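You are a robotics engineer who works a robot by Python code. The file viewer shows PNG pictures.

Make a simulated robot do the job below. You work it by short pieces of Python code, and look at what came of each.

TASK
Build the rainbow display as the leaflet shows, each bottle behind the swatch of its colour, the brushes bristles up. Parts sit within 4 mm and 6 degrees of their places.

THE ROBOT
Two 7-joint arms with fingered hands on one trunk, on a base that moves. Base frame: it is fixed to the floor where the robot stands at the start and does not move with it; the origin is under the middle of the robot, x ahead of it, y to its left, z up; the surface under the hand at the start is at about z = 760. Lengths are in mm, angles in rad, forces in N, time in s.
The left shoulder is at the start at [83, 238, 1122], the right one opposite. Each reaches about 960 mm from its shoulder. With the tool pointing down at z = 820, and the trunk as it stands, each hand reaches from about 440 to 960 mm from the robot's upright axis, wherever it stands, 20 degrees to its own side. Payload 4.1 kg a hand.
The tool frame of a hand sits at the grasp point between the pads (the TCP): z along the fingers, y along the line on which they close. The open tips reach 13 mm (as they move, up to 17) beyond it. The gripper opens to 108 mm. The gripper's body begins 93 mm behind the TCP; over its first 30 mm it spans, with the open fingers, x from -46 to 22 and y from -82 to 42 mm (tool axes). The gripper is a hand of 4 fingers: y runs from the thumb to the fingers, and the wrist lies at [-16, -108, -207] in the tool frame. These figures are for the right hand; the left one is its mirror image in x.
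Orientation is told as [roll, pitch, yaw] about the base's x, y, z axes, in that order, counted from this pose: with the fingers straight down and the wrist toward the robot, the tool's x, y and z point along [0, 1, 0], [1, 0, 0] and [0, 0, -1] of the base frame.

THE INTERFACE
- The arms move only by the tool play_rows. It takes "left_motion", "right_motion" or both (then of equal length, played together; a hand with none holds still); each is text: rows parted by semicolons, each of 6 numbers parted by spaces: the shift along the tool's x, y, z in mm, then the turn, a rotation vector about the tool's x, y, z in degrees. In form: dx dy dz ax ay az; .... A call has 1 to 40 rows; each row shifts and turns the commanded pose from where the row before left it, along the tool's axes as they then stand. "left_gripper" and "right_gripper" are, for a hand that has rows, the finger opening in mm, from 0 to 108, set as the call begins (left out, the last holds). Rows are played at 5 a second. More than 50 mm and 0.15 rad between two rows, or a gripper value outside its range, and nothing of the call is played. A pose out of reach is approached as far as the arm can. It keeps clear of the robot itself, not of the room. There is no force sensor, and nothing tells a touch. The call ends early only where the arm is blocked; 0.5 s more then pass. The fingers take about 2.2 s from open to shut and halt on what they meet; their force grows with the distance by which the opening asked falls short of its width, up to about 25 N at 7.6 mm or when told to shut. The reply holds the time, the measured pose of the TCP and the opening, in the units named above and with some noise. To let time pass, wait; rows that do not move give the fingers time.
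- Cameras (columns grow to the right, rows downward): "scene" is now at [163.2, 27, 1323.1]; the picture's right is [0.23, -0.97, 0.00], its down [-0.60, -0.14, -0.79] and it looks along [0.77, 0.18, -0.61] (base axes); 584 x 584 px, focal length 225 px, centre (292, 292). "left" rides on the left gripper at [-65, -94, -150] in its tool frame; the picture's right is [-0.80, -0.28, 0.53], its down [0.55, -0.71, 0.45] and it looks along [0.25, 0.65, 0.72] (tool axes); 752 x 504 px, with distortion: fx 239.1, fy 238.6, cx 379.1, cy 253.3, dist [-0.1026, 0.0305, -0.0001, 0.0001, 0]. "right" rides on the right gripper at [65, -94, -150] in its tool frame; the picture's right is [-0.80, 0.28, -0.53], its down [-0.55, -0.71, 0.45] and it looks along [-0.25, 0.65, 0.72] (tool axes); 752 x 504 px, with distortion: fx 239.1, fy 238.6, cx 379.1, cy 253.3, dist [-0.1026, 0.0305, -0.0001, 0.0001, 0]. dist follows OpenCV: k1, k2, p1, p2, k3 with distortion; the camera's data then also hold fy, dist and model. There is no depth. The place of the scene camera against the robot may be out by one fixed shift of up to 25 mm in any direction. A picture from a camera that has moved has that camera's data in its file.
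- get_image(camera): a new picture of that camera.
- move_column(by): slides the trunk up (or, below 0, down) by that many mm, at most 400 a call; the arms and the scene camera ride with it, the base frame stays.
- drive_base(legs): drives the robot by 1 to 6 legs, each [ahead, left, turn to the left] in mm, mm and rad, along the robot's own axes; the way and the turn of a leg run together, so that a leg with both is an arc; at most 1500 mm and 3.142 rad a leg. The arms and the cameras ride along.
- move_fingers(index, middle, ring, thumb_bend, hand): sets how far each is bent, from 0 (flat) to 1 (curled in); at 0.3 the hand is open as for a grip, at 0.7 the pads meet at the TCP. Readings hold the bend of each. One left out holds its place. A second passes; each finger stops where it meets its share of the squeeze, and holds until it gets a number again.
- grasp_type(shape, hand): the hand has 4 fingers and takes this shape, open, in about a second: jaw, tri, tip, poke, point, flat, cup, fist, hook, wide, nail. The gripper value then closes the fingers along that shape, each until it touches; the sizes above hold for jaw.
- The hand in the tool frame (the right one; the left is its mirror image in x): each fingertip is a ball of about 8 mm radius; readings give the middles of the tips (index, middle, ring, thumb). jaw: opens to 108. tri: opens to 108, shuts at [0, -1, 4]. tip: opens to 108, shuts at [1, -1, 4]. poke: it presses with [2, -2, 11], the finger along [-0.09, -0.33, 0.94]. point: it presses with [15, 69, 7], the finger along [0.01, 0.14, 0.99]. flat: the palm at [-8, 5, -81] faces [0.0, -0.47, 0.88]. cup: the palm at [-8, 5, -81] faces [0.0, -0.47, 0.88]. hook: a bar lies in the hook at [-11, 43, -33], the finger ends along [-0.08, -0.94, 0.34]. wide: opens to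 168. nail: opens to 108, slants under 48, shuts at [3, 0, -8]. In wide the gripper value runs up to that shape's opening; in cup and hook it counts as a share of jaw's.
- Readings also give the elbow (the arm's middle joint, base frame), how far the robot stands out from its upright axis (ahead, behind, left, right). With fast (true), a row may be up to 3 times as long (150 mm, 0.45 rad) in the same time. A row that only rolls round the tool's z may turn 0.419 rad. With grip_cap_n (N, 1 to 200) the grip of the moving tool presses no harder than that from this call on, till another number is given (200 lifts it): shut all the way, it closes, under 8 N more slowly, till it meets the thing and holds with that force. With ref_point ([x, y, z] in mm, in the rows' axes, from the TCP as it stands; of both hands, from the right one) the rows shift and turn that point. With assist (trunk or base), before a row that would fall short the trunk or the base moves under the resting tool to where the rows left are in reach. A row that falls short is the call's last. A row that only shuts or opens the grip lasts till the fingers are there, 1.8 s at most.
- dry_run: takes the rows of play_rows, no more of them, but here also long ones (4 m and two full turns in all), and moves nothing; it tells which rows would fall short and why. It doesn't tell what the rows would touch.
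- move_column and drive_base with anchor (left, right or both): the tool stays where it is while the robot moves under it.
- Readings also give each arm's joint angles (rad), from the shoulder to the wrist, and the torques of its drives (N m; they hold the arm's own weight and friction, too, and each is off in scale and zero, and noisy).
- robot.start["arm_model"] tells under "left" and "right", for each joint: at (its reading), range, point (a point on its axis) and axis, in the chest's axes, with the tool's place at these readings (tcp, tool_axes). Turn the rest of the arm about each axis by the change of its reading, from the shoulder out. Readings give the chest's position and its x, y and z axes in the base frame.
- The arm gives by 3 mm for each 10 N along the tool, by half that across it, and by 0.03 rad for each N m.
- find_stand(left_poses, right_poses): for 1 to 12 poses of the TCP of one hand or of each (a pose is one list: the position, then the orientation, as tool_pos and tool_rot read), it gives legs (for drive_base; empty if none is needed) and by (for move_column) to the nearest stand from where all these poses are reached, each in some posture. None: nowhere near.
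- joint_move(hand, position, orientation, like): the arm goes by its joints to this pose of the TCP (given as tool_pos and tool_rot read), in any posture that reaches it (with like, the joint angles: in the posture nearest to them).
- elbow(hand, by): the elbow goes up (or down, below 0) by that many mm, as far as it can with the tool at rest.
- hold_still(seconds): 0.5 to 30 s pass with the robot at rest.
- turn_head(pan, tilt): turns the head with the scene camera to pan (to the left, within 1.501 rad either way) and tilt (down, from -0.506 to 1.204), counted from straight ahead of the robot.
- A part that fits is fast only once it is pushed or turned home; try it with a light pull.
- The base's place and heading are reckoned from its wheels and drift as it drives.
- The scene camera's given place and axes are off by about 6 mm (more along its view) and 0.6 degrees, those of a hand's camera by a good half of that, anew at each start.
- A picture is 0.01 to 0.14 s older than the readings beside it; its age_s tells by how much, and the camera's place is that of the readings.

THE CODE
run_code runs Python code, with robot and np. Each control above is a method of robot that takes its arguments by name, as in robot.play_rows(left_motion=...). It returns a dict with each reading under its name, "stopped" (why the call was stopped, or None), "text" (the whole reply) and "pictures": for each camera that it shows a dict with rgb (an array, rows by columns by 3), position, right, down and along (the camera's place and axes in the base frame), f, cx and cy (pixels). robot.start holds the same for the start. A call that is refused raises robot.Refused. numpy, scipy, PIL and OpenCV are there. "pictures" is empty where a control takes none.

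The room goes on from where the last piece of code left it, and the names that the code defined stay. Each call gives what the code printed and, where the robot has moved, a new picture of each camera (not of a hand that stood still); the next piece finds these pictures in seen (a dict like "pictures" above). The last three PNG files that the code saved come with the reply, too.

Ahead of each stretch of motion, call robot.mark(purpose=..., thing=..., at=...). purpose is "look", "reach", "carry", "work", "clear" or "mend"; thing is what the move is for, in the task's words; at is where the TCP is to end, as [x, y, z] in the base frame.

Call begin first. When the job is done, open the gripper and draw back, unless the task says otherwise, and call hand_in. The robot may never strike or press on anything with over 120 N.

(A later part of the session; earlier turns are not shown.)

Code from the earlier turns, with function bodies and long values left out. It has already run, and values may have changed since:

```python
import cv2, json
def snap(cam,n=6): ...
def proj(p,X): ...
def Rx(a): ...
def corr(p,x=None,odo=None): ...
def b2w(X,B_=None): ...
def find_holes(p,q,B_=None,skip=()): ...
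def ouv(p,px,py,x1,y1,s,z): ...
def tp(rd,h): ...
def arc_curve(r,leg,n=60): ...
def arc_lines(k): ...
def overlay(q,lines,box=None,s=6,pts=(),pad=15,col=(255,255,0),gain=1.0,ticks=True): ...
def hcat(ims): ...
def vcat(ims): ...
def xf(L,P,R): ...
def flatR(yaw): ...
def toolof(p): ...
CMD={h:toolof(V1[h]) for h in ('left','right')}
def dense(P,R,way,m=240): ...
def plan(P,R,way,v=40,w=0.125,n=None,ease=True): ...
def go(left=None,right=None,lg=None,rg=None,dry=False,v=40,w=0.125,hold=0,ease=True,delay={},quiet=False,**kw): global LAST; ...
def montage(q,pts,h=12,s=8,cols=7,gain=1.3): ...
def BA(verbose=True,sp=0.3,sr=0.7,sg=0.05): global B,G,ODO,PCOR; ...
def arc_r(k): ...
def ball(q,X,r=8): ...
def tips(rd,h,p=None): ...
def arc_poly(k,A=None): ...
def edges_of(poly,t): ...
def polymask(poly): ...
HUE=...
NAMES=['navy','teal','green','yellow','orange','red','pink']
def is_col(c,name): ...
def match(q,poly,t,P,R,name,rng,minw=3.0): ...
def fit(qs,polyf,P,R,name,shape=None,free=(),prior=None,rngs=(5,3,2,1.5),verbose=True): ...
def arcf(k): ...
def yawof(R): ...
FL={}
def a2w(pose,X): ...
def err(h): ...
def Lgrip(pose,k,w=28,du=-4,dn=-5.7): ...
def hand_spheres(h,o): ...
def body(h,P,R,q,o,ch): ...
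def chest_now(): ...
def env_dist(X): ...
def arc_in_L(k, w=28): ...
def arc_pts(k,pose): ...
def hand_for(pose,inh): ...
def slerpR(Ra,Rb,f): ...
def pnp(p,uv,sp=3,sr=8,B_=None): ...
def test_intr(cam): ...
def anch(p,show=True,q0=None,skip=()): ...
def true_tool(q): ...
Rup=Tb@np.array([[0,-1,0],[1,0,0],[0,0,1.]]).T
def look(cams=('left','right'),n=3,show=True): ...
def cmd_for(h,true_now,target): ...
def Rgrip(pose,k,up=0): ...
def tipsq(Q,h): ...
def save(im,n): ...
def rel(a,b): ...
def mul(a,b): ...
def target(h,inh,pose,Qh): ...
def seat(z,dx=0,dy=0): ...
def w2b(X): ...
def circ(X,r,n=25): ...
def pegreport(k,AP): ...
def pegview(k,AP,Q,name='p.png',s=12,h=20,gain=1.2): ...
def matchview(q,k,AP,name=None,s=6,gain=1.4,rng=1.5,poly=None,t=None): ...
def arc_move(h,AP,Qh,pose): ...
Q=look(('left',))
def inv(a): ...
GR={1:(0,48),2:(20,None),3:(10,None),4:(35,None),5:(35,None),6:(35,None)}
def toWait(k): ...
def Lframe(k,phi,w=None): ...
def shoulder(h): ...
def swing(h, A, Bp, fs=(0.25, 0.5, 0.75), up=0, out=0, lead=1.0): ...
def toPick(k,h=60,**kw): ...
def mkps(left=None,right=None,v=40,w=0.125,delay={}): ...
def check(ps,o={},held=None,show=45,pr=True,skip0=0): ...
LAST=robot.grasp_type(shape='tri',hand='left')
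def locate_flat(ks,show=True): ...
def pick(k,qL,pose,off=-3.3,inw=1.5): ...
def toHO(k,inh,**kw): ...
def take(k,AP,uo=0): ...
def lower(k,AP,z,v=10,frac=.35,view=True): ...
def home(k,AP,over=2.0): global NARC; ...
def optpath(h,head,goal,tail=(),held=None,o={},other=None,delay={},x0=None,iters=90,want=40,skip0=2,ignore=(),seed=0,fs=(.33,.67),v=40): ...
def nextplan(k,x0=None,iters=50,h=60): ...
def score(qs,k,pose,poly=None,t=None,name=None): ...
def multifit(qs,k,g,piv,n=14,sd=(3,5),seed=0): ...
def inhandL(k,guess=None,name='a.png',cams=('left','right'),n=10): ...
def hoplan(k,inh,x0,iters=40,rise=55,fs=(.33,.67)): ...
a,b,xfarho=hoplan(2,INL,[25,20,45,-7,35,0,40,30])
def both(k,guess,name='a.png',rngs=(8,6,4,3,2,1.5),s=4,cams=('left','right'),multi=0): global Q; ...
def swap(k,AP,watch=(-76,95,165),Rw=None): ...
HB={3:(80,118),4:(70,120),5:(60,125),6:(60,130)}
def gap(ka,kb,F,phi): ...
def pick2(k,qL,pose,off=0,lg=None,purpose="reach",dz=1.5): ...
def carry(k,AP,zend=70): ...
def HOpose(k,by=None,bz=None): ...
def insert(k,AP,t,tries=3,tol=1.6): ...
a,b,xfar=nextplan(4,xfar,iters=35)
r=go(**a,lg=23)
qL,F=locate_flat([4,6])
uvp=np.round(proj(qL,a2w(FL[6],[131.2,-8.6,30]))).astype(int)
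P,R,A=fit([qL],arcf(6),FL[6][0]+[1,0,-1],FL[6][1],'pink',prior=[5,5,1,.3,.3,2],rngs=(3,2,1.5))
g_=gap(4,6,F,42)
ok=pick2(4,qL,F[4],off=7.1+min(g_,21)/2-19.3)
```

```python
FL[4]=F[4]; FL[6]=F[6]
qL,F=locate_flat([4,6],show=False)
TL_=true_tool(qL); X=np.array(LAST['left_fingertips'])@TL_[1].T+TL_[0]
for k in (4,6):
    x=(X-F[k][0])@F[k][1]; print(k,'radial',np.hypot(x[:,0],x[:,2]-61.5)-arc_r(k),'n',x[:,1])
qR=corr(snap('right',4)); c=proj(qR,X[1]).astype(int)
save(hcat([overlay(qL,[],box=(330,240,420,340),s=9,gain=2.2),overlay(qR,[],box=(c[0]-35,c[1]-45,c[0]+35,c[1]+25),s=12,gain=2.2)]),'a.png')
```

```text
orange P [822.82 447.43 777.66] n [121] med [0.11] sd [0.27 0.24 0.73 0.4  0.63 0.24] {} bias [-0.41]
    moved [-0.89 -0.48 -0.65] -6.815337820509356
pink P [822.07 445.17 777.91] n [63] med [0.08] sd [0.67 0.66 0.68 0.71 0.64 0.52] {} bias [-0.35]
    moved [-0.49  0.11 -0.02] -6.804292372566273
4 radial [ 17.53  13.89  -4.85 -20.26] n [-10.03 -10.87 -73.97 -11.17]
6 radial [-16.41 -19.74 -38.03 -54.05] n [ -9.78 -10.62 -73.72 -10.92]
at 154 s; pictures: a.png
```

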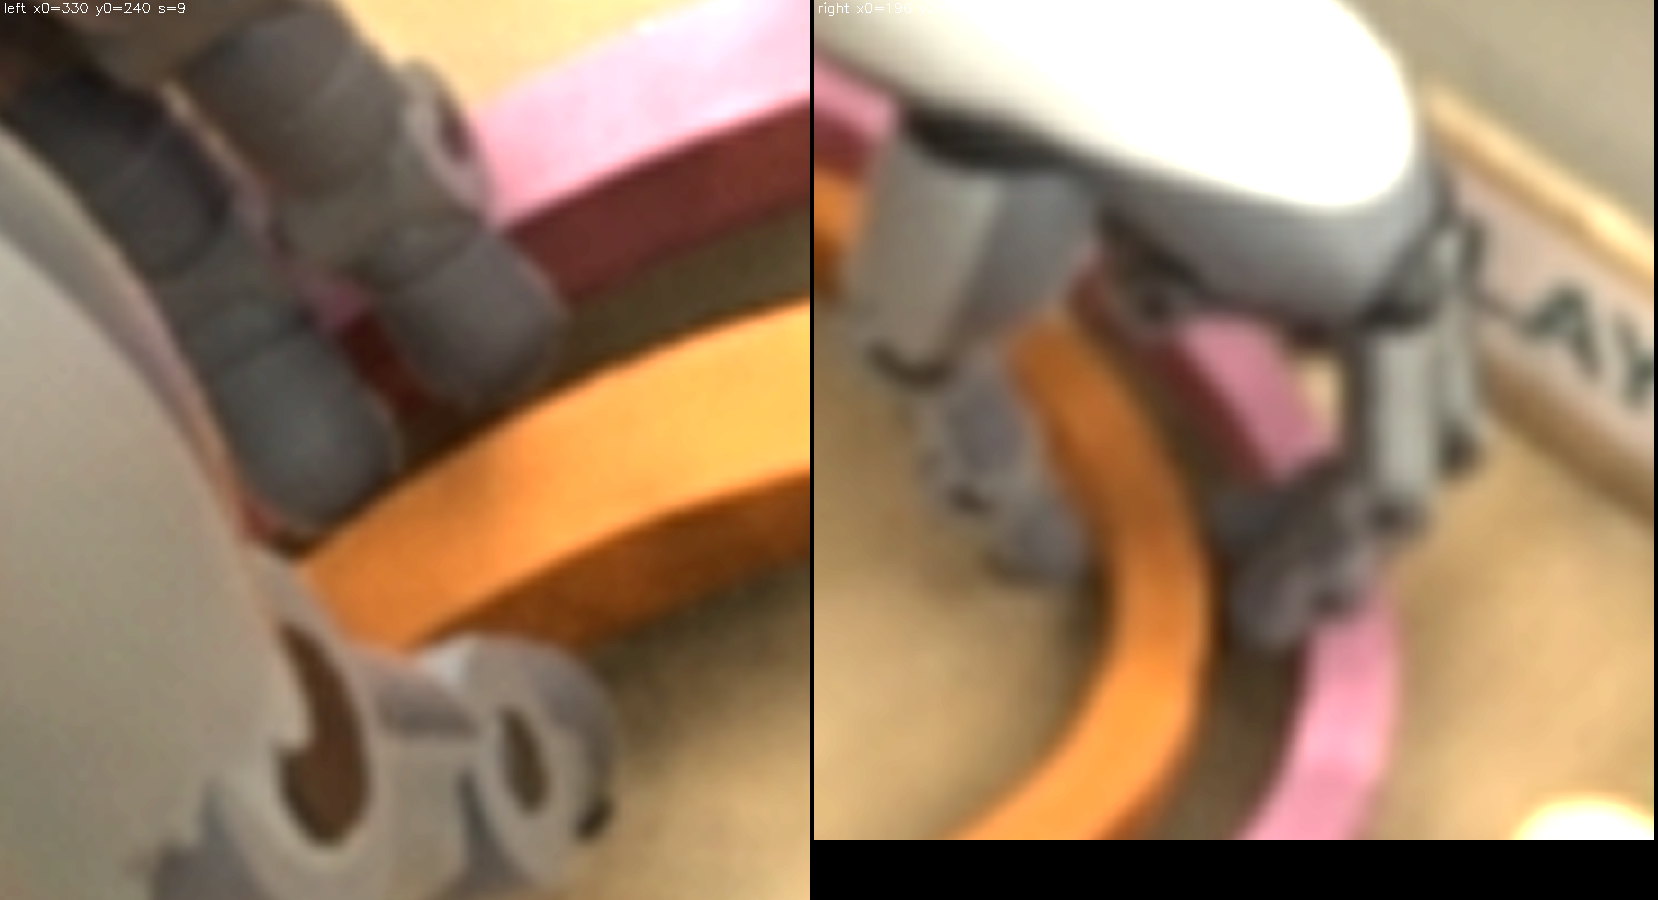

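```python
P,R=CMD['left']
r=go(left=[(P+R@[0,-11,-0.5],R)],v=3.5); print(r['left_fingertips'],r['left_joint torques'])
FL[4]=(F[4][0]+R@[0,-6,0],F[4][1])
qL,F=locate_flat([4,6]); print((F[4][1].T@(true_tool(qL)[0]-F[4][0])))
X=np.array(LAST['left_fingertips'])@true_tool(qL)[1].T+true_tool(qL)[0]; x=(X-F[4][0])@F[4][1]; print('radial',np.hypot(x[:,0],x[:,2]-61.5)-arc_r(4),'n',x[:,1])
```

```text
left t 156.0 pos [935.8 370.7 789.3] err [0.58 0.25 4.17] rot err [-0.44 -0.35  0.15] w 24.5 elbow [549.3, 548.6, 992.5] q [ 0.92  0.79 -0.66  1.19  1.4  -1.1  -0.5 ]
[[-8.9, 18.6, 4.9], [9.2, 22.5, 4.5], [27.0, -7.2, -59.8], [0.0, -19.4, 2.8]] [23.16, 10.19, 6.81, 3.4, -0.54, 0.3, 0.03]
orange P [821.19 455.37 777.62] n [122] med [0.1] sd [0.24 0.21 0.56 0.33 0.49 0.22] {} bias [-0.35]
    moved [ 1.85  3.05 -0.06] -7.690904428404147
pink P [822.68 445.59 777.37] n [67] med [0.07] sd [0.68 0.57 0.57 0.53 0.57 0.52] {} bias [-0.38]
    moved [ 0.13  0.53 -0.55] -6.6876533488893175
[ 69.39 -11.24 124.  ]
radial [ 13.71  17.32  -9.29 -24.79] n [ -6.4   -6.84 -71.05  -8.36]
at 156 s; pictures: scene, left, a.png
```

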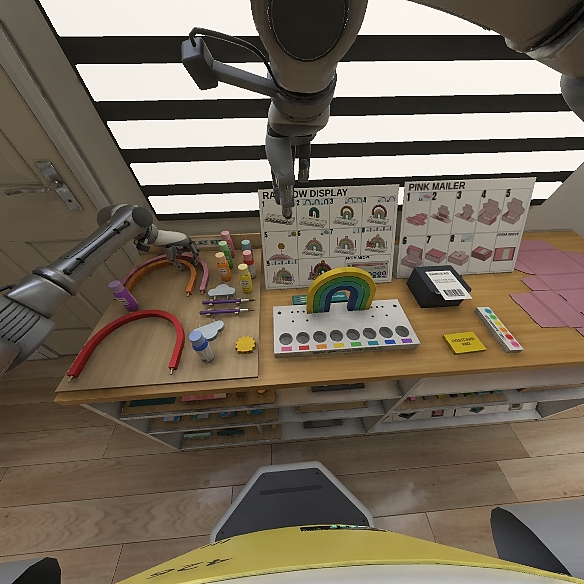

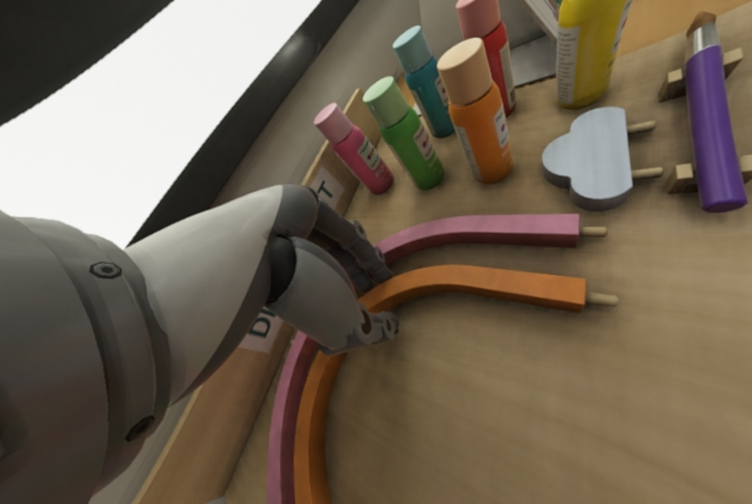

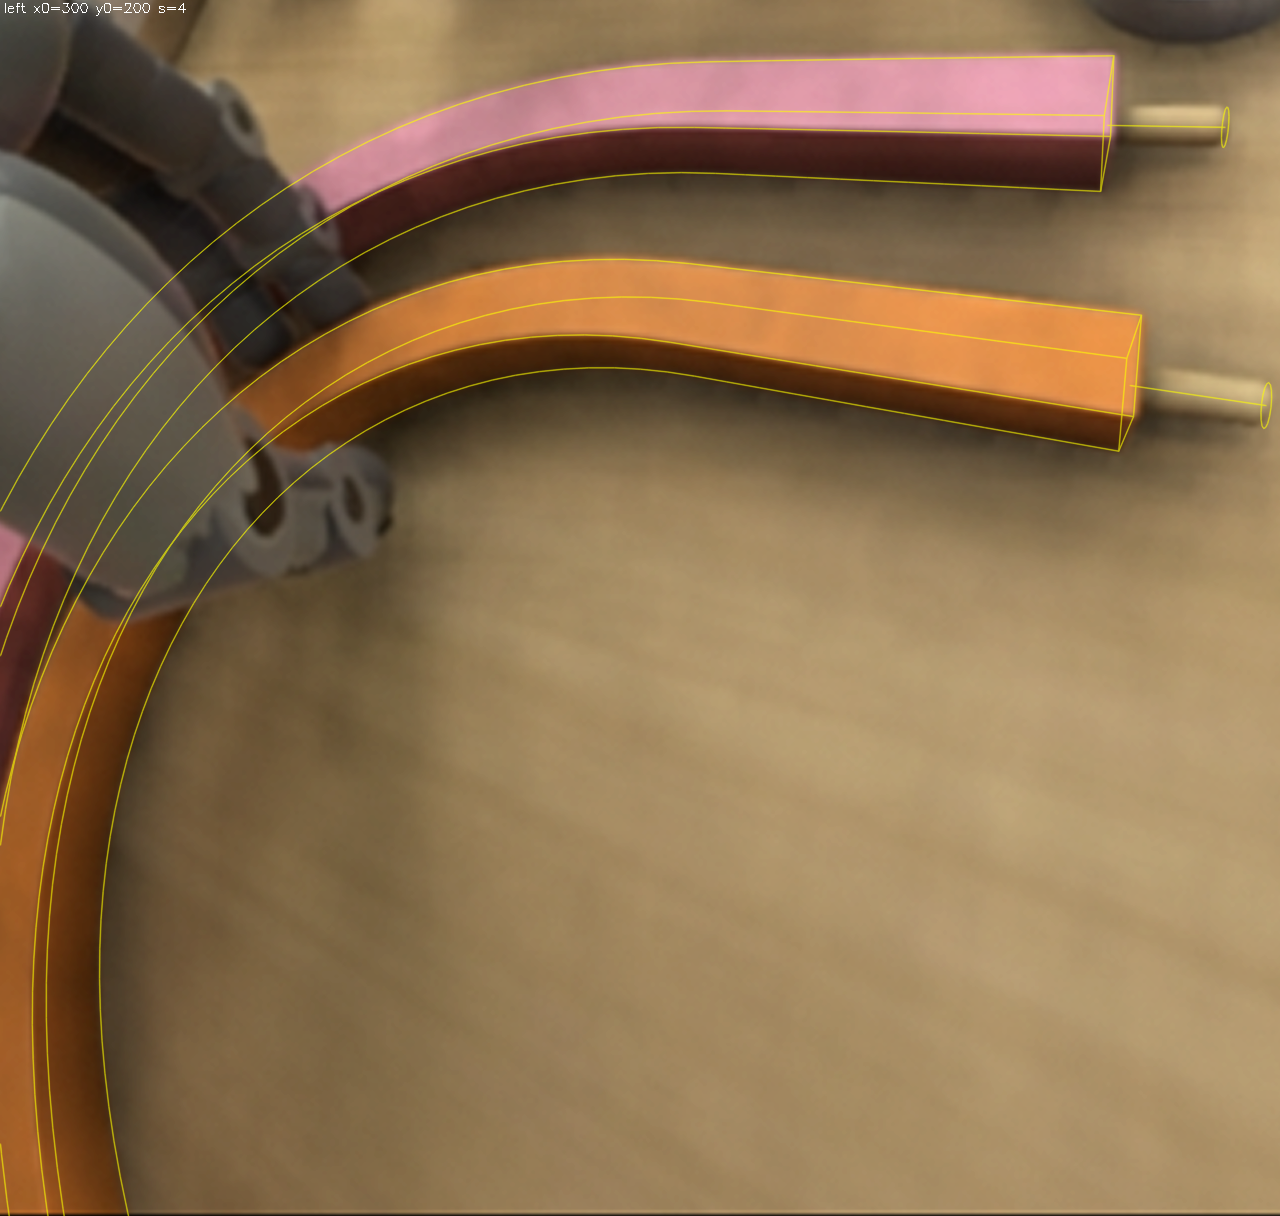

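```python
P,R=CMD['left']
r=go(left=[(P+R@[0,-6,1.0],R)],v=3.5); print(r['left_fingertips'],r['left_joint torques'])
r=go(left=[],lg=0); print(r['left_fingertips'],r['left_joint torques'])
f=np.array(r['left_fingertips']); n=F[4][0][2]-tp(r,'left')[0][2]; print(n)
if (f[0,1]+f[1,1])/2-f[3,1]>20 and n>-11:
    robot.mark(purpose="carry",thing="orange arc",at=mul(HOpose(4),Lframe(4,*GR[4]))[0].tolist())
    P,R=CMD['left']
    r=go(left=[(P+[0,0,15],R),(P+[6,-6,55],R)],v=20); print(r['left_fingertips'],r['left_joint torques'])
    INL=inhandL(4)
```

```text
left t 157.1 pos [931.4 374.7 785.8] err [-0.33 -0.64  1.65] rot err [-0.11 -0.11  0.04] w 24.1 elbow [542.4, 555.0, 992.8] q [ 0.91  0.8  -0.66  1.2   1.4  -1.1  -0.49]
[[-8.9, 18.6, 4.9], [8.9, 19.2, 3.8], [27.0, -7.2, -59.8], [0.0, -19.4, 2.8]] [24.74, 12.14, 8.72, 4.58, -0.4, 0.58, -0.02]
left t 158.6 pos [931.5 374.8 785.6] err [-0.23 -0.54  1.45] rot err [-0.11 -0.11  0.04] w 11.1 elbow [542.4, 555.0, 992.8] q [ 0.91  0.8  -0.66  1.2   1.4  -1.1  -0.5 ]
[[-10.4, 12.2, 2.4], [10.5, 11.1, 4.7], [26.5, -6.7, -64.7], [0.7, -13.0, 1.9]] [25.39, 11.82, 8.96, 4.36, -0.43, 0.72, 0.0]
-7.982644361701432
left t 160.1 pos [937.5 369.9 840.5] err [-0.23  0.56  1.35] rot err [-0.22 -0.05  0.04] w 10.4 elbow [552.1, 560.5, 1021.6] q [ 0.98  0.83 -0.66  1.23  1.43 -1.16 -0.44]
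[[-8.6, 12.4, 4.3], [10.9, 11.2, 3.5], [27.4, -4.7, -71.0], [0.7, -13.0, 1.9]] [25.66, 12.03, 9.55, 3.66, -0.54, 0.78, 0.0]
score 108
orange P [811.55 448.55 829.05] n [121] med [0.12] sd [0.36 0.32 0.85 0.44 0.79 0.33] {} bias [-0.16]
TCP in arc [ 73.26  -7.63 127.61] radial -0.1205821794498263 turn [-1.48  1.37 -4.23]
at 160 s; pictures: scene, left, a.png
```

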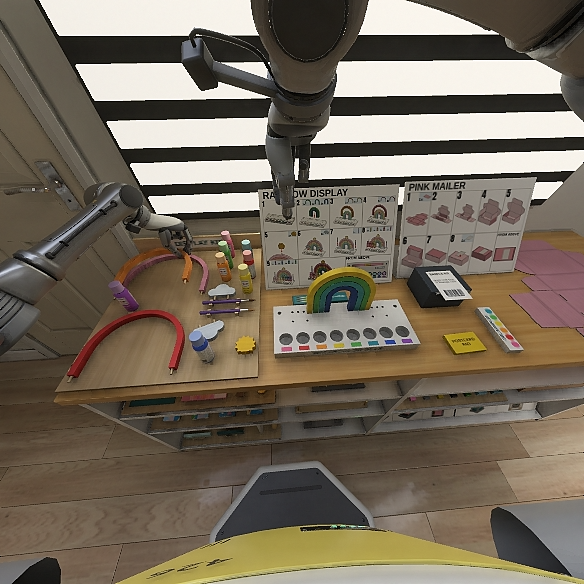

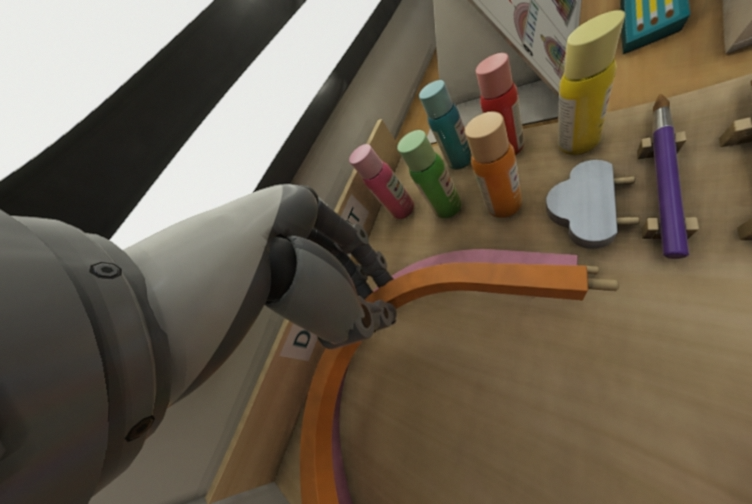

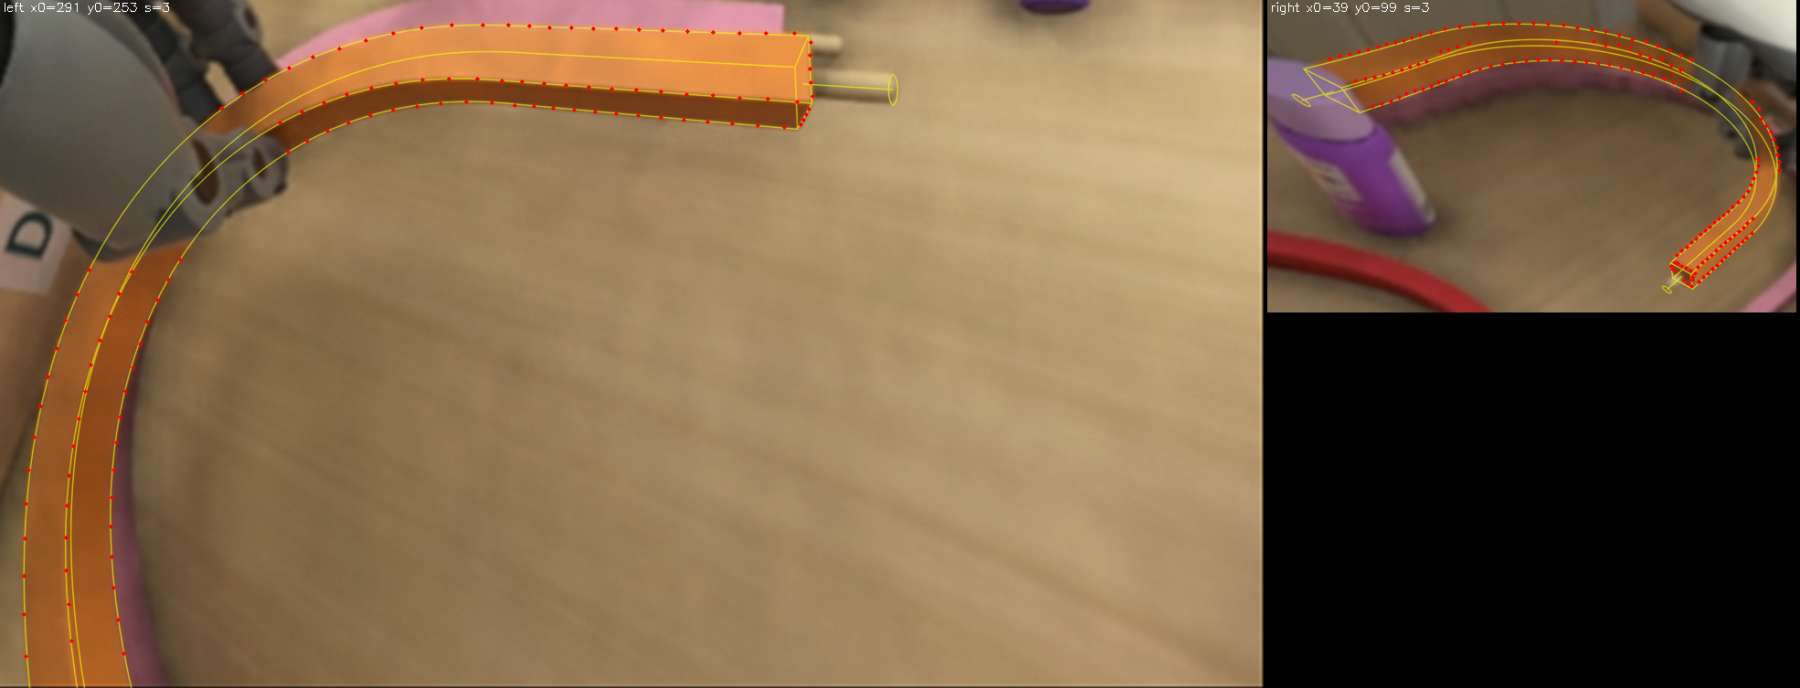

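```python
def hoplan(k,inh,x0,iters=40,head=(12,0,70),fs=(.33,.67),skip0=4):
    P,R=CMD['left']; goal=hand_for(HOpose(k),inh)
    a,b,x=optpath('left',[(P+head,R)],goal,held=('left',arc_pts(k,inh)),x0=x0,iters=iters,skip0=skip0,ignore=('held-rainbow','left-rainbow'),fs=fs)
    check(mkps(**a),{},('left',arc_pts(k,inh))); return a,b,x
a,b,xfarho=hoplan(4,INL,xfarho,iters=45)
```

```text
x [-13.0, -3.0, 46.0, 4.0, -31.0, -0.0, 14.0, 53.0] cost 52.6
21 clear: {'held-purple': (44, 4, 327), 'held-rainbow': (9, 18, 247), 'held-hand': (39, 20, 15), 'hands': (41, 17, 1215)} {'left': (0.2, 'j', 4, 'row', 12)} {'left': [0.41, 0.12, -1.05, 2.15, -1.0, -0.83, 0.07]}
21 rows: every row is in reach
21 clear: {'held-purple': (23, 0, 357), 'held-rainbow': (9, 18, 247), 'held-hand': (39, 20, 15), 'hands': (41, 17, 1215)} {'left': (0.2, 'j', 4, 'row', 12)} {'left': [0.41, 0.12, -1.05, 2.15, -1.0, -0.83, 0.07]}
at 160 s; pictures: scene
```

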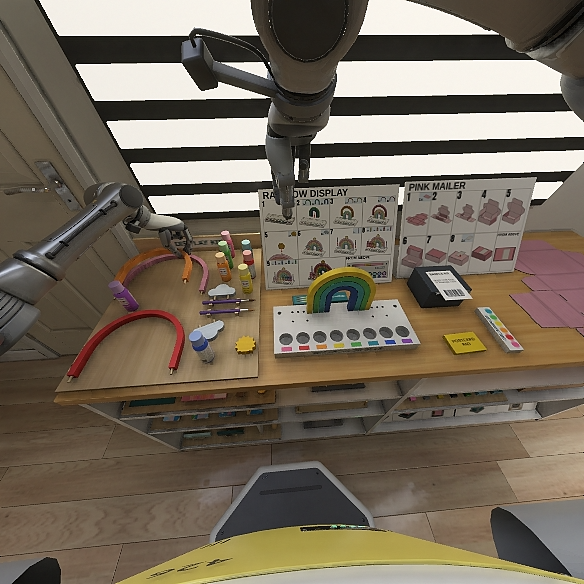

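```python
def optpath(h,head,goal,tail=(),held=None,o={},other=None,delay={},x0=None,iters=90,want=40,skip0=2,ignore=(),seed=0,fs=(.33,.67),v=40,wants={},jm=.16):
    A=head[-1] if len(head) else CMD[h]; rng=np.random.default_rng(seed); n=len(fs)
    def mk(x):
        return list(head)+[(A[0]+(goal[0]-A[0])*f+x[4*i:4*i+3],slerpR(A[1],goal[1],np.clip(f+x[4*i+3]/200,0,1))) for i,f in enumerate(fs)]+[goal]+list(tail)
    def args(x):
        a={h:mk(x),'delay':delay,'v':v}
        if other: a['left' if h=='right' else 'right']=other
        return a
    def cost(x):
        ps=mkps(**args(x)); b,mm=check(ps,o,held,pr=False,skip0=skip0)
        L=np.linalg.norm(np.diff([CMD[h][0]]+[p for p,_ in ps[h]],axis=0),axis=1).sum()
        return sum(max(0,wants.get(k,want)-v_[0])**2 for k,v_ in b.items() if k not in ignore)/10+max(0,jm-mm[h][0])*1500+L/12+np.abs(x[3::4]).sum()/30
    x=np.array(x0 if x0 is not None else [0,0,40,0]*n,float); c=cost(x); sg=25
    for it in range(iters):
        d=rng.normal(0,sg,4*n)*(rng.random(4*n)<.5)
        for s_ in (1,-1):
            c2=cost(x+s_*d)
            if c2<c: x,c=x+s_*d,c2; sg=min(35,sg*1.15); break
        else: sg=max(6,sg*.94)
    a=args(x); print('x',x.round(0).tolist(),'cost',round(c,1)); b,_=check(mkps(**a),o,held,skip0=skip0); go(**a,dry=True); return a,b,x
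def hoplan(k,inh,x0,iters=40,head=(12,0,70),fs=(.33,.67),skip0=4):
    P,R=CMD['left']; goal=hand_for(HOpose(k),inh)
    a,b,x=optpath('left',[(P+head,R)],goal,held=('left',arc_pts(k,inh)),x0=x0,iters=iters,skip0=skip0,wants={'held-rainbow':28,'left-rainbow':25,'held-hand':35,'hands':30},fs=fs)
    check(mkps(**a),{},('left',arc_pts(k,inh))); return a,b,x
HB.update({4:(80,125),5:(85,135),6:(85,145)})
a,b,xfarho=hoplan(4,INL,xfarho+[0,0,0,0,-15,0,0,0],iters=45)
```

```text
x [21.0, -51.0, 14.0, -27.0, -65.0, 10.0, -4.0, 55.0] cost 62.3
23 clear: {'left-table': (42, 22, 31), 'held-purple': (44, 4, 327), 'held-yellow': (44, 7, 249), 'held-rainbow': (20, 20, 246), 'held-hand': (34, 22, 0), 'hands': (43, 19, 1215)} {'left': (0.18, 'j', 4, 'row', 14)} {'left': [0.48, 0.18, -1.08, 2.18, -0.99, -0.91, 0.12]}
23 rows: every row is in reach
23 clear: {'left-table': (42, 22, 31), 'held-purple': (23, 0, 357), 'held-yellow': (44, 7, 249), 'held-rainbow': (20, 20, 246), 'held-hand': (34, 22, 0), 'hands': (43, 19, 1215)} {'left': (0.18, 'j', 4, 'row', 14)} {'left': [0.48, 0.18, -1.08, 2.18, -0.99, -0.91, 0.12]}
at 160 s; pictures: scene
```

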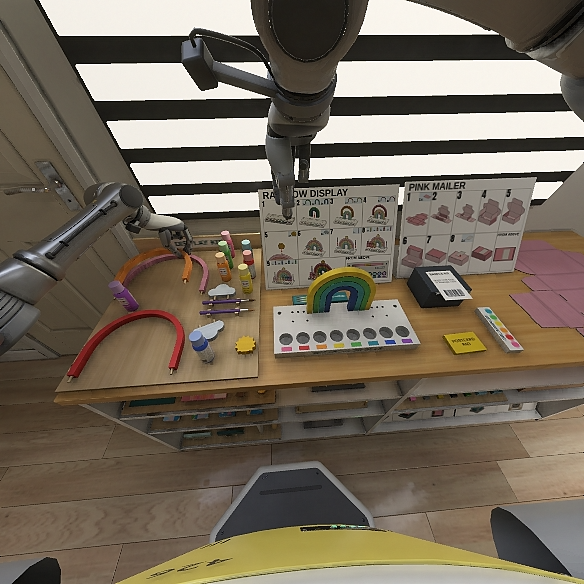

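```python
r=go(**a); print(r['left_fingertips'])
AP=both(4,lambda Q: mul(true_tool(Q['left']),INL),multi=8,s=3)
print('TCP in arc',rel(AP,true_tool(Q['left']))[0])
```

```text
left t 165.3 pos [ 610.4    5.4 1043.3] err [-1.17 -2.24  1.49] rot err [0.09 0.02 0.11] w 10.8 elbow [404.3, 379.3, 780.0] q [ 0.46  0.16 -1.07  2.19 -0.99 -0.9   0.09]
[[-8.6, 13.2, 3.4], [10.3, 10.9, 3.8], [27.4, -4.7, -71.0], [0.7, -13.0, 1.9]]
left only 0 holes
right 11 holes rms 0.05 shift [-0.31 -0.33 -0.92] [-1.26  0.14  0.22]
score 126
orange P [617.63  74.18 913.47] n [63, 107] med [0.28, 0.26] sd [0.28 0.12 0.13 0.16 0.21 0.2 ] {} bias [-0.08 -0.15]
   at [-46.32 146.96 124.28] tilt [-1.68  3.17  1.39]
TCP in arc [ 71.4   -8.28 126.92]
at 165 s; pictures: scene, left, a.png
```

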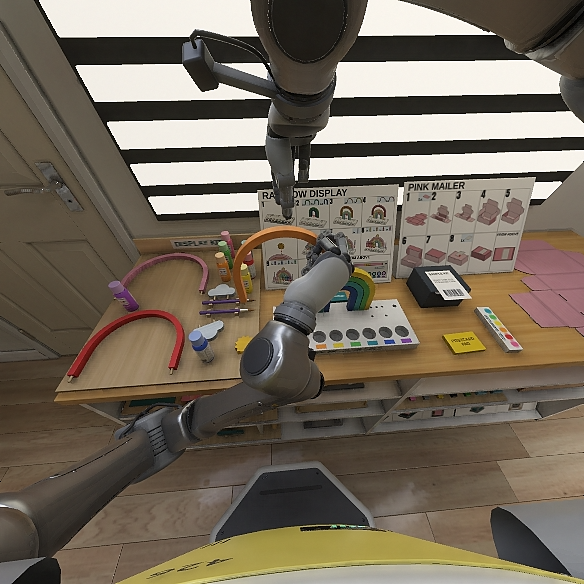

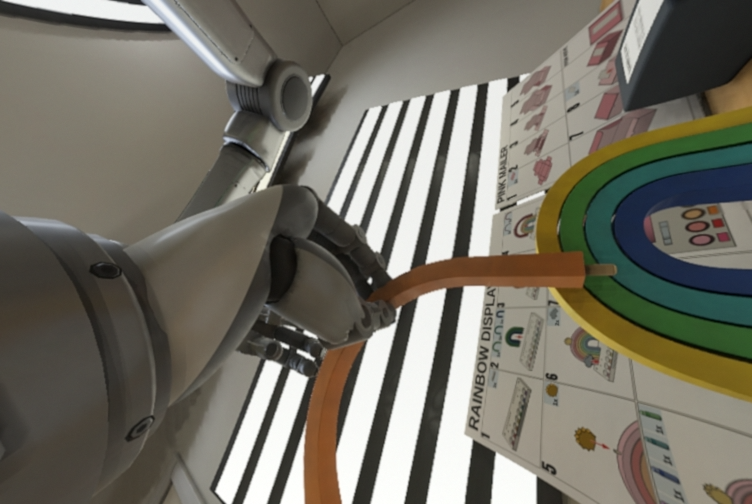

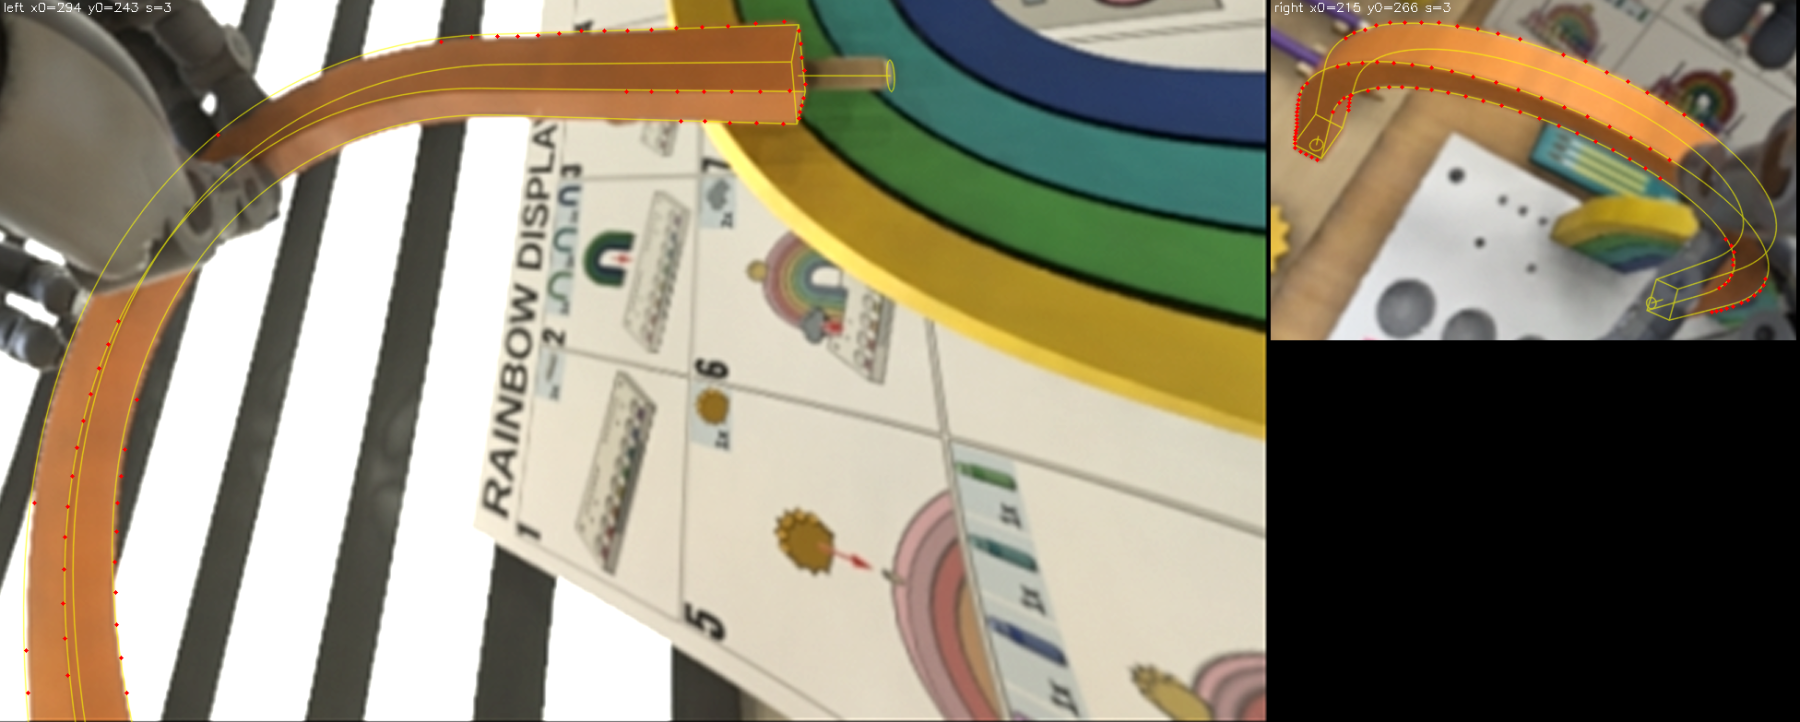

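```python
HUE['orange']=(25,10,.52)
AP,t=take(4,AP)
if np.abs(t[[0,1,3],2]).max()<3.5 and abs(t[3,1]+t[0,1])<6: AP=swap(4,AP,watch=(-86,88,175))
```

```text
6 clear: {'hands': (34, 5, 1010)} {'right': (0.31, 'j', 6, 'row', 0)} {'right': [1.82, 0.8, -1.19, 1.9, -1.75, 1.63, -1.7]}
right t 167.8 pos [ 628.7   77.7 1078.9] err [-0.29 -1.72  1.35] rot err [-0.04  0.03 -0.2 ] w 32.0 elbow [506.4, -251.8, 1274.5] q [ 1.78  0.79 -1.12  1.91 -1.77  1.69 -1.7 ]
left only 0 holes
right 12 holes rms 0.06 shift [-0.31 -0.68 -0.97] [-0.38  0.27  0.5 ]
orange P [615.1   75.29 912.6 ] n [104, 105] med [0.25, 0.22] sd [0.24 0.1  0.1  0.13 0.17 0.14] {} bias [-0.14 -0.1 ]
   at [-48.96 147.77 123.4 ] tilt [-1.92  4.43  1.98]
tips about the top [[-7.7, 24.1, 0.1], [10.3, 24.1, 1.9], [28.0, -10.1, 64.9], [3.5, -25.0, 1.8]]
right t 169.1 pos [ 628.8   77.7 1078.8] err [-0.19 -1.72  1.25] rot err [-0.04  0.03 -0.2 ] w 12.8 elbow [506.4, -251.8, 1274.5] q [ 1.78  0.79 -1.12  1.91 -1.77  1.69 -1.7 ]
[[9.4, 12.6, 4.8], [-9.8, 12.9, 4.0], [-27.3, -7.3, -61.8], [0.4, -16.9, 3.4]]
9 clear: {'left-table': (30, 8, 32), 'held-rainbow': (27, 2, 249), 'held-hand': (24, 2, 0)} {'left': (0.18, 'j', 4, 'row', 7)} {'left': [0.56, 0.34, -1.33, 2.33, -0.72, -1.18, -0.45]}
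left t 173.6 pos [571.2  19.3 964.4] err [-0.19 -0.91  0.2 ] rot err [-0.01 -0.13 -0.06] w 29.3 elbow [445.4, 429.6, 812.1] q [ 0.56  0.33 -1.34  2.34 -0.73 -1.2  -0.46]
left 23 holes rms 0.12 shift [-0.46  0.41 -0.76] [-2.51 -1.14  3.23]
right 14 holes rms 0.05 shift [-0.14 -0.81 -0.74] [-0.56 -0.41  0.3 ]
orange P [612.34  72.89 913.41] n [87, 149] med [0.31, 0.21] sd [0.14 0.15 0.15 0.31 0.12 0.13] {} bias [ 0.02 -0.07]
   at [-51.43 145.07 124.21] tilt [-3.16  4.31  4.41]
tips about the top [[-7.2, 14.2, 0.1], [11.8, 14.4, 1.1], [31.4, -4.8, 74.3], [0.9, -13.9, 0.9]]
at 174 s; pictures: scene, right, left, a.png
```

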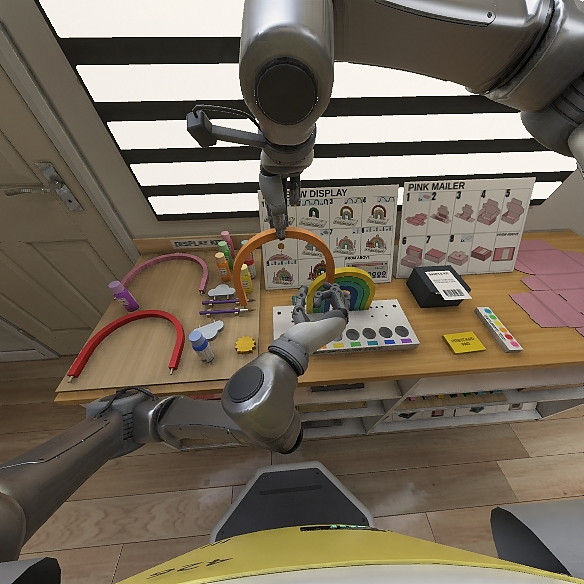

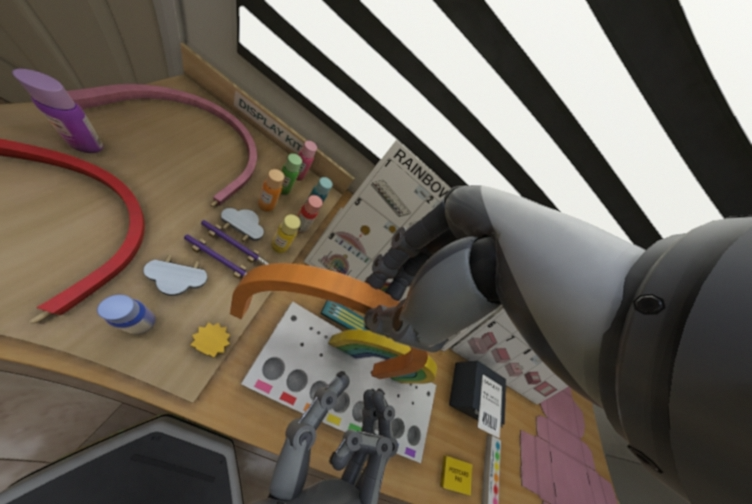

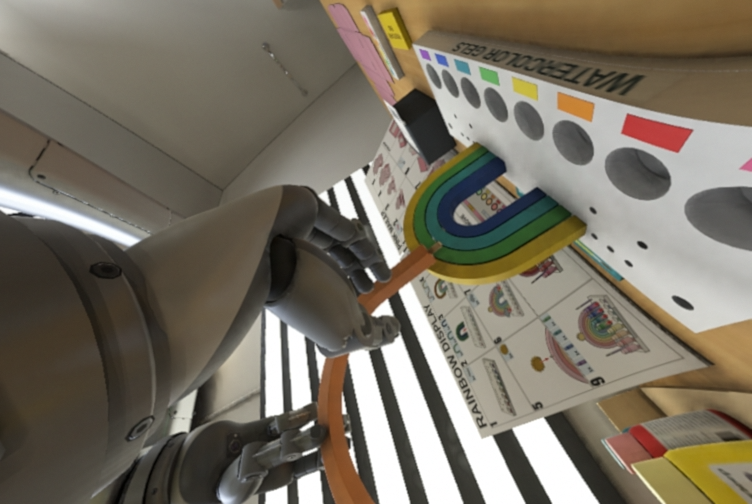

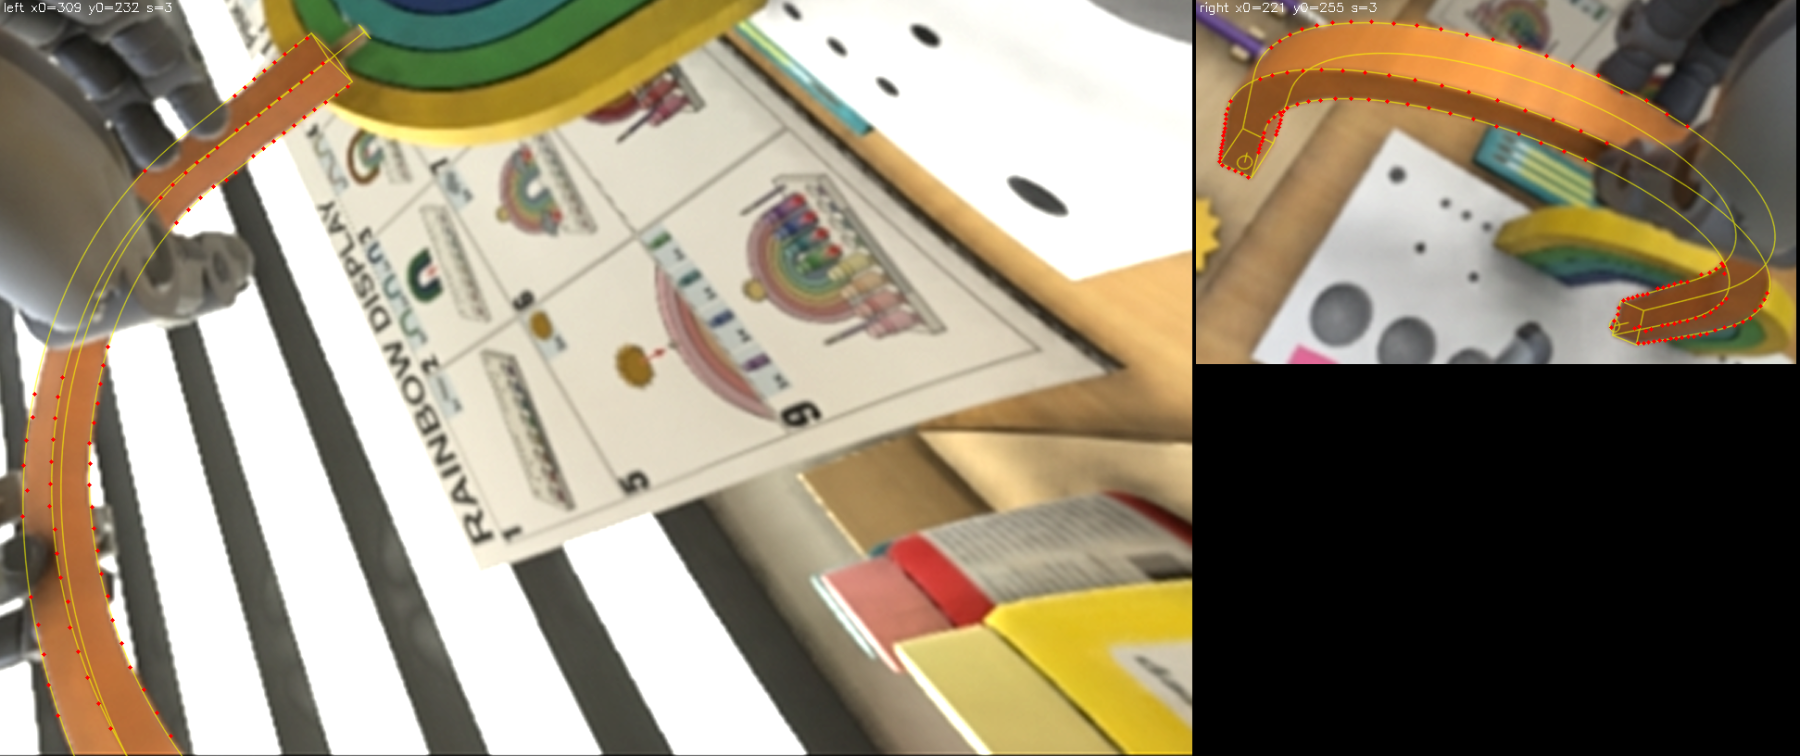

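```python
AP=carry(4,AP,76)
AP,t=lower(4,AP,17.5)
```

```text
12 clear: {'held-rainbow': (2, 11, 0), 'held-hand': (32, 0, 0)} {'right': (0.34, 'j', 6, 'row', 0)} {'right': [1.6, 1.21, -1.19, 2.07, -1.88, 1.42, -1.83]}
right t 176.5 pos [ 648.1  -77.6 1029.9] err [-1.91  1.33 -0.26] rot err [ 0.18 -0.32 -0.14] w 9.4 elbow [413.3, -390.0, 1227.7] q [ 1.53  1.2  -1.09  2.1  -1.9   1.48 -1.83]
left 23 holes rms 0.12 shift [ 0.04 -1.33  0.04] [-2.46 -3.11  2.66]
right 19 holes rms 0.07 shift [-0.02  0.22 -0.55] [ 0.66 -1.73  1.41]
orange P [645.73 -74.86 862.91] n [114, 144] med [0.19, 0.12] sd [0.13 0.1  0.16 0.17 0.12 0.08] {} bias [ 0.02 -0.07]
   at [-1.15  2.18 73.71] tilt [ 0.24 -0.14 -0.24]
peg tips vs holes (ahead,left,up): L [-0.69  2.24 59.82] R [-1.53  2.24 59.  ] tilt deg [ 0.24 -0.14 -0.24]
right t 178.6 pos [649.2 -81.2 974.5] err [-2.2  -0.62  0.54] rot err [ 0.09 -0.26 -0.11] w 9.4 elbow [416.7, -391.3, 1203.6] q [ 1.46  1.19 -1.16  2.13 -2.    1.41 -1.78]
[21.91, 6.15, 11.02, -0.26, -0.1, -0.3, 0.04]
left 22 holes rms 0.12 shift [ 0.06 -1.39  0.  ] [-2.65 -3.08  2.65]
right 17 holes rms 0.07 shift [-0.06 -0.09  0.16] [0.72 1.36 2.37]
orange P [647.32 -78.24 807.67] n [144, 116] med [0.15, 0.15] sd [0.19 0.12 0.11 0.2  0.14 0.1 ] {} bias [ 0.08 -0.03]
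   at [ 0.83 -0.99 18.47] tilt [ 0.07 -0.14  0.1 ]
peg tips vs holes (ahead,left,up): L [ 0.69 -0.97  4.3 ] R [ 1.04 -0.97  4.04] tilt deg [ 0.07 -0.14  0.1 ]
at 179 s; pictures: scene, right, a.png, p.png
```

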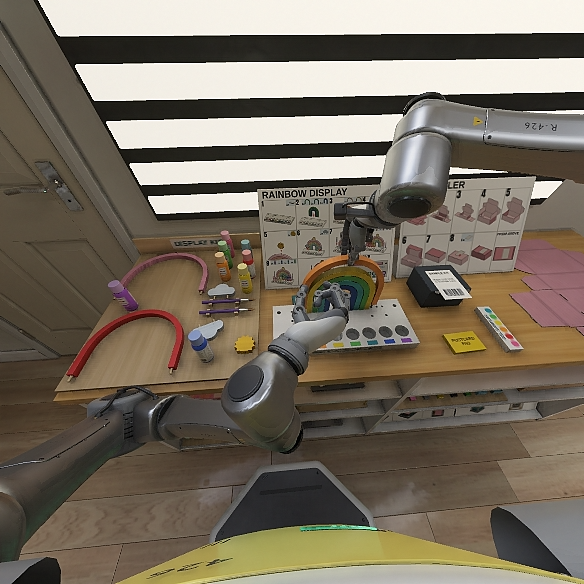

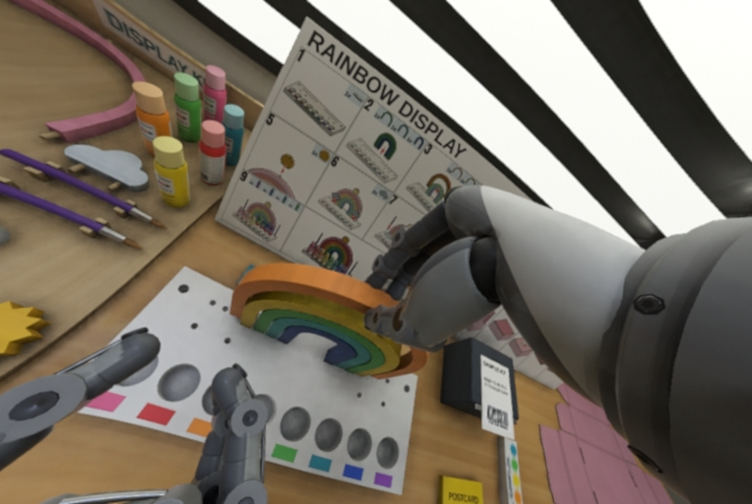

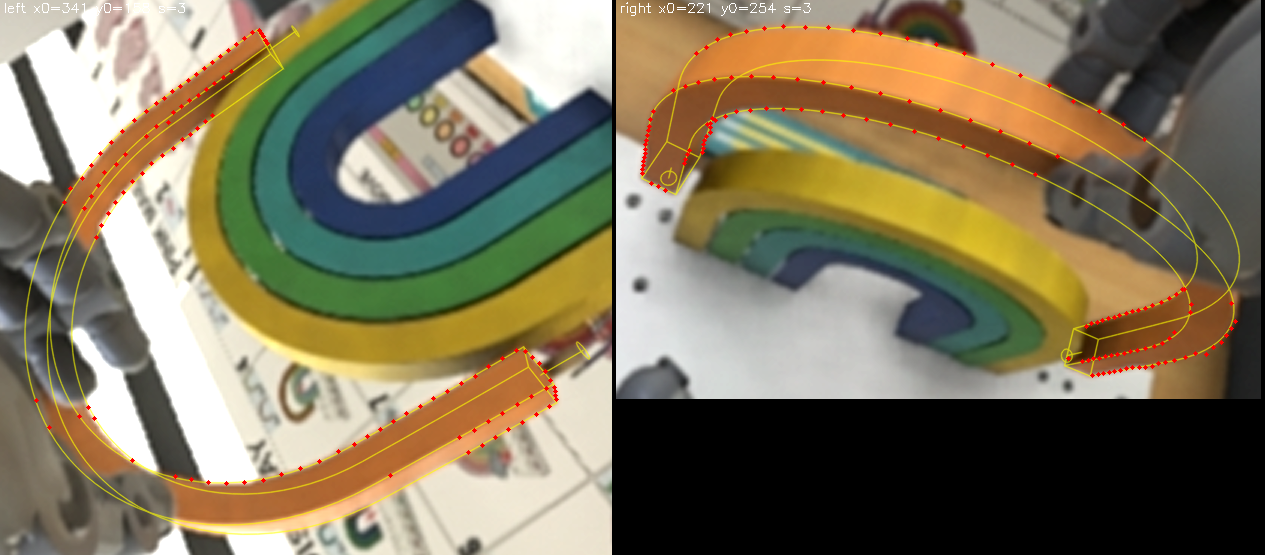

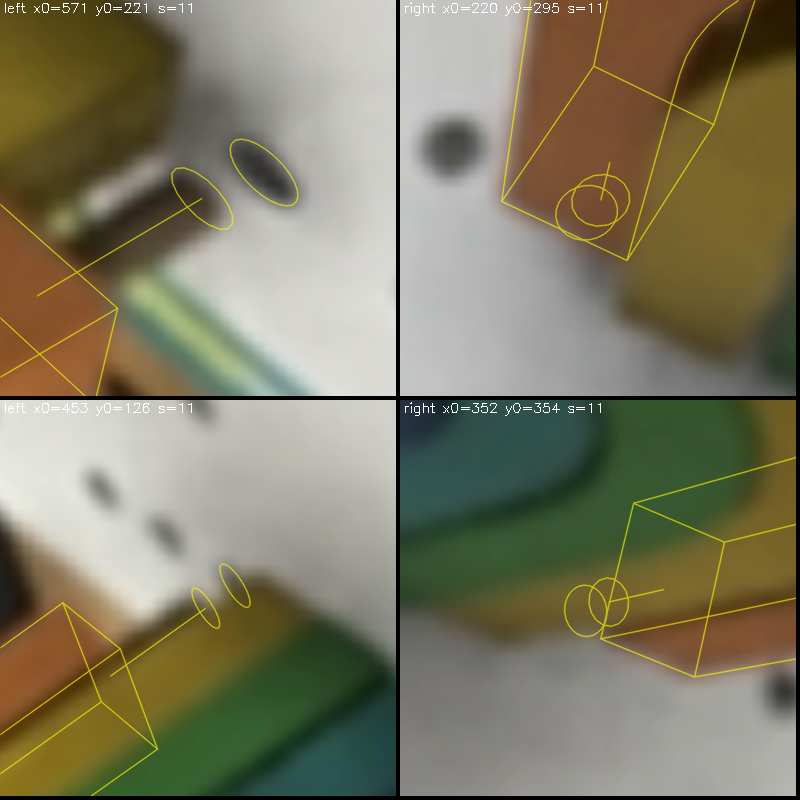

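```python
AP,t,ok=insert(4,AP,t); print(ok)
if ok: AP=home(4,AP)
```

```text
right t 180.5 pos [650.1 -79.  967.3] err [-1.01  0.34  1.31] rot err [ 0.27 -0.37 -0.06] w 9.4 elbow [417.5, -390.0, 1200.1] q [ 1.46  1.18 -1.16  2.13 -2.02  1.41 -1.77]
[19.55, 6.14, 9.28, -0.24, 0.03, 0.01, 0.03]
left 23 holes rms 0.11 shift [ 0.09 -1.34 -0.04] [-2.55 -3.13  2.63]
right 15 holes rms 0.06 shift [ 0.48  0.47 -0.19] [0.57 0.61 0.92]
orange P [648.22 -78.02 802.13] n [134, 116] med [0.17, 0.12] sd [0.2  0.14 0.12 0.24 0.14 0.1 ] {} bias [-0.03 -0.23]
   at [ 1.69 -0.67 12.93] tilt [-0.9  -0.04  0.31]
peg tips vs holes (ahead,left,up): L [ 1.17 -0.91 -2.93] R [ 2.24 -0.88  0.19] tilt deg [-0.9  -0.04  0.31]
False
at 181 s; pictures: scene, right, p.png
```

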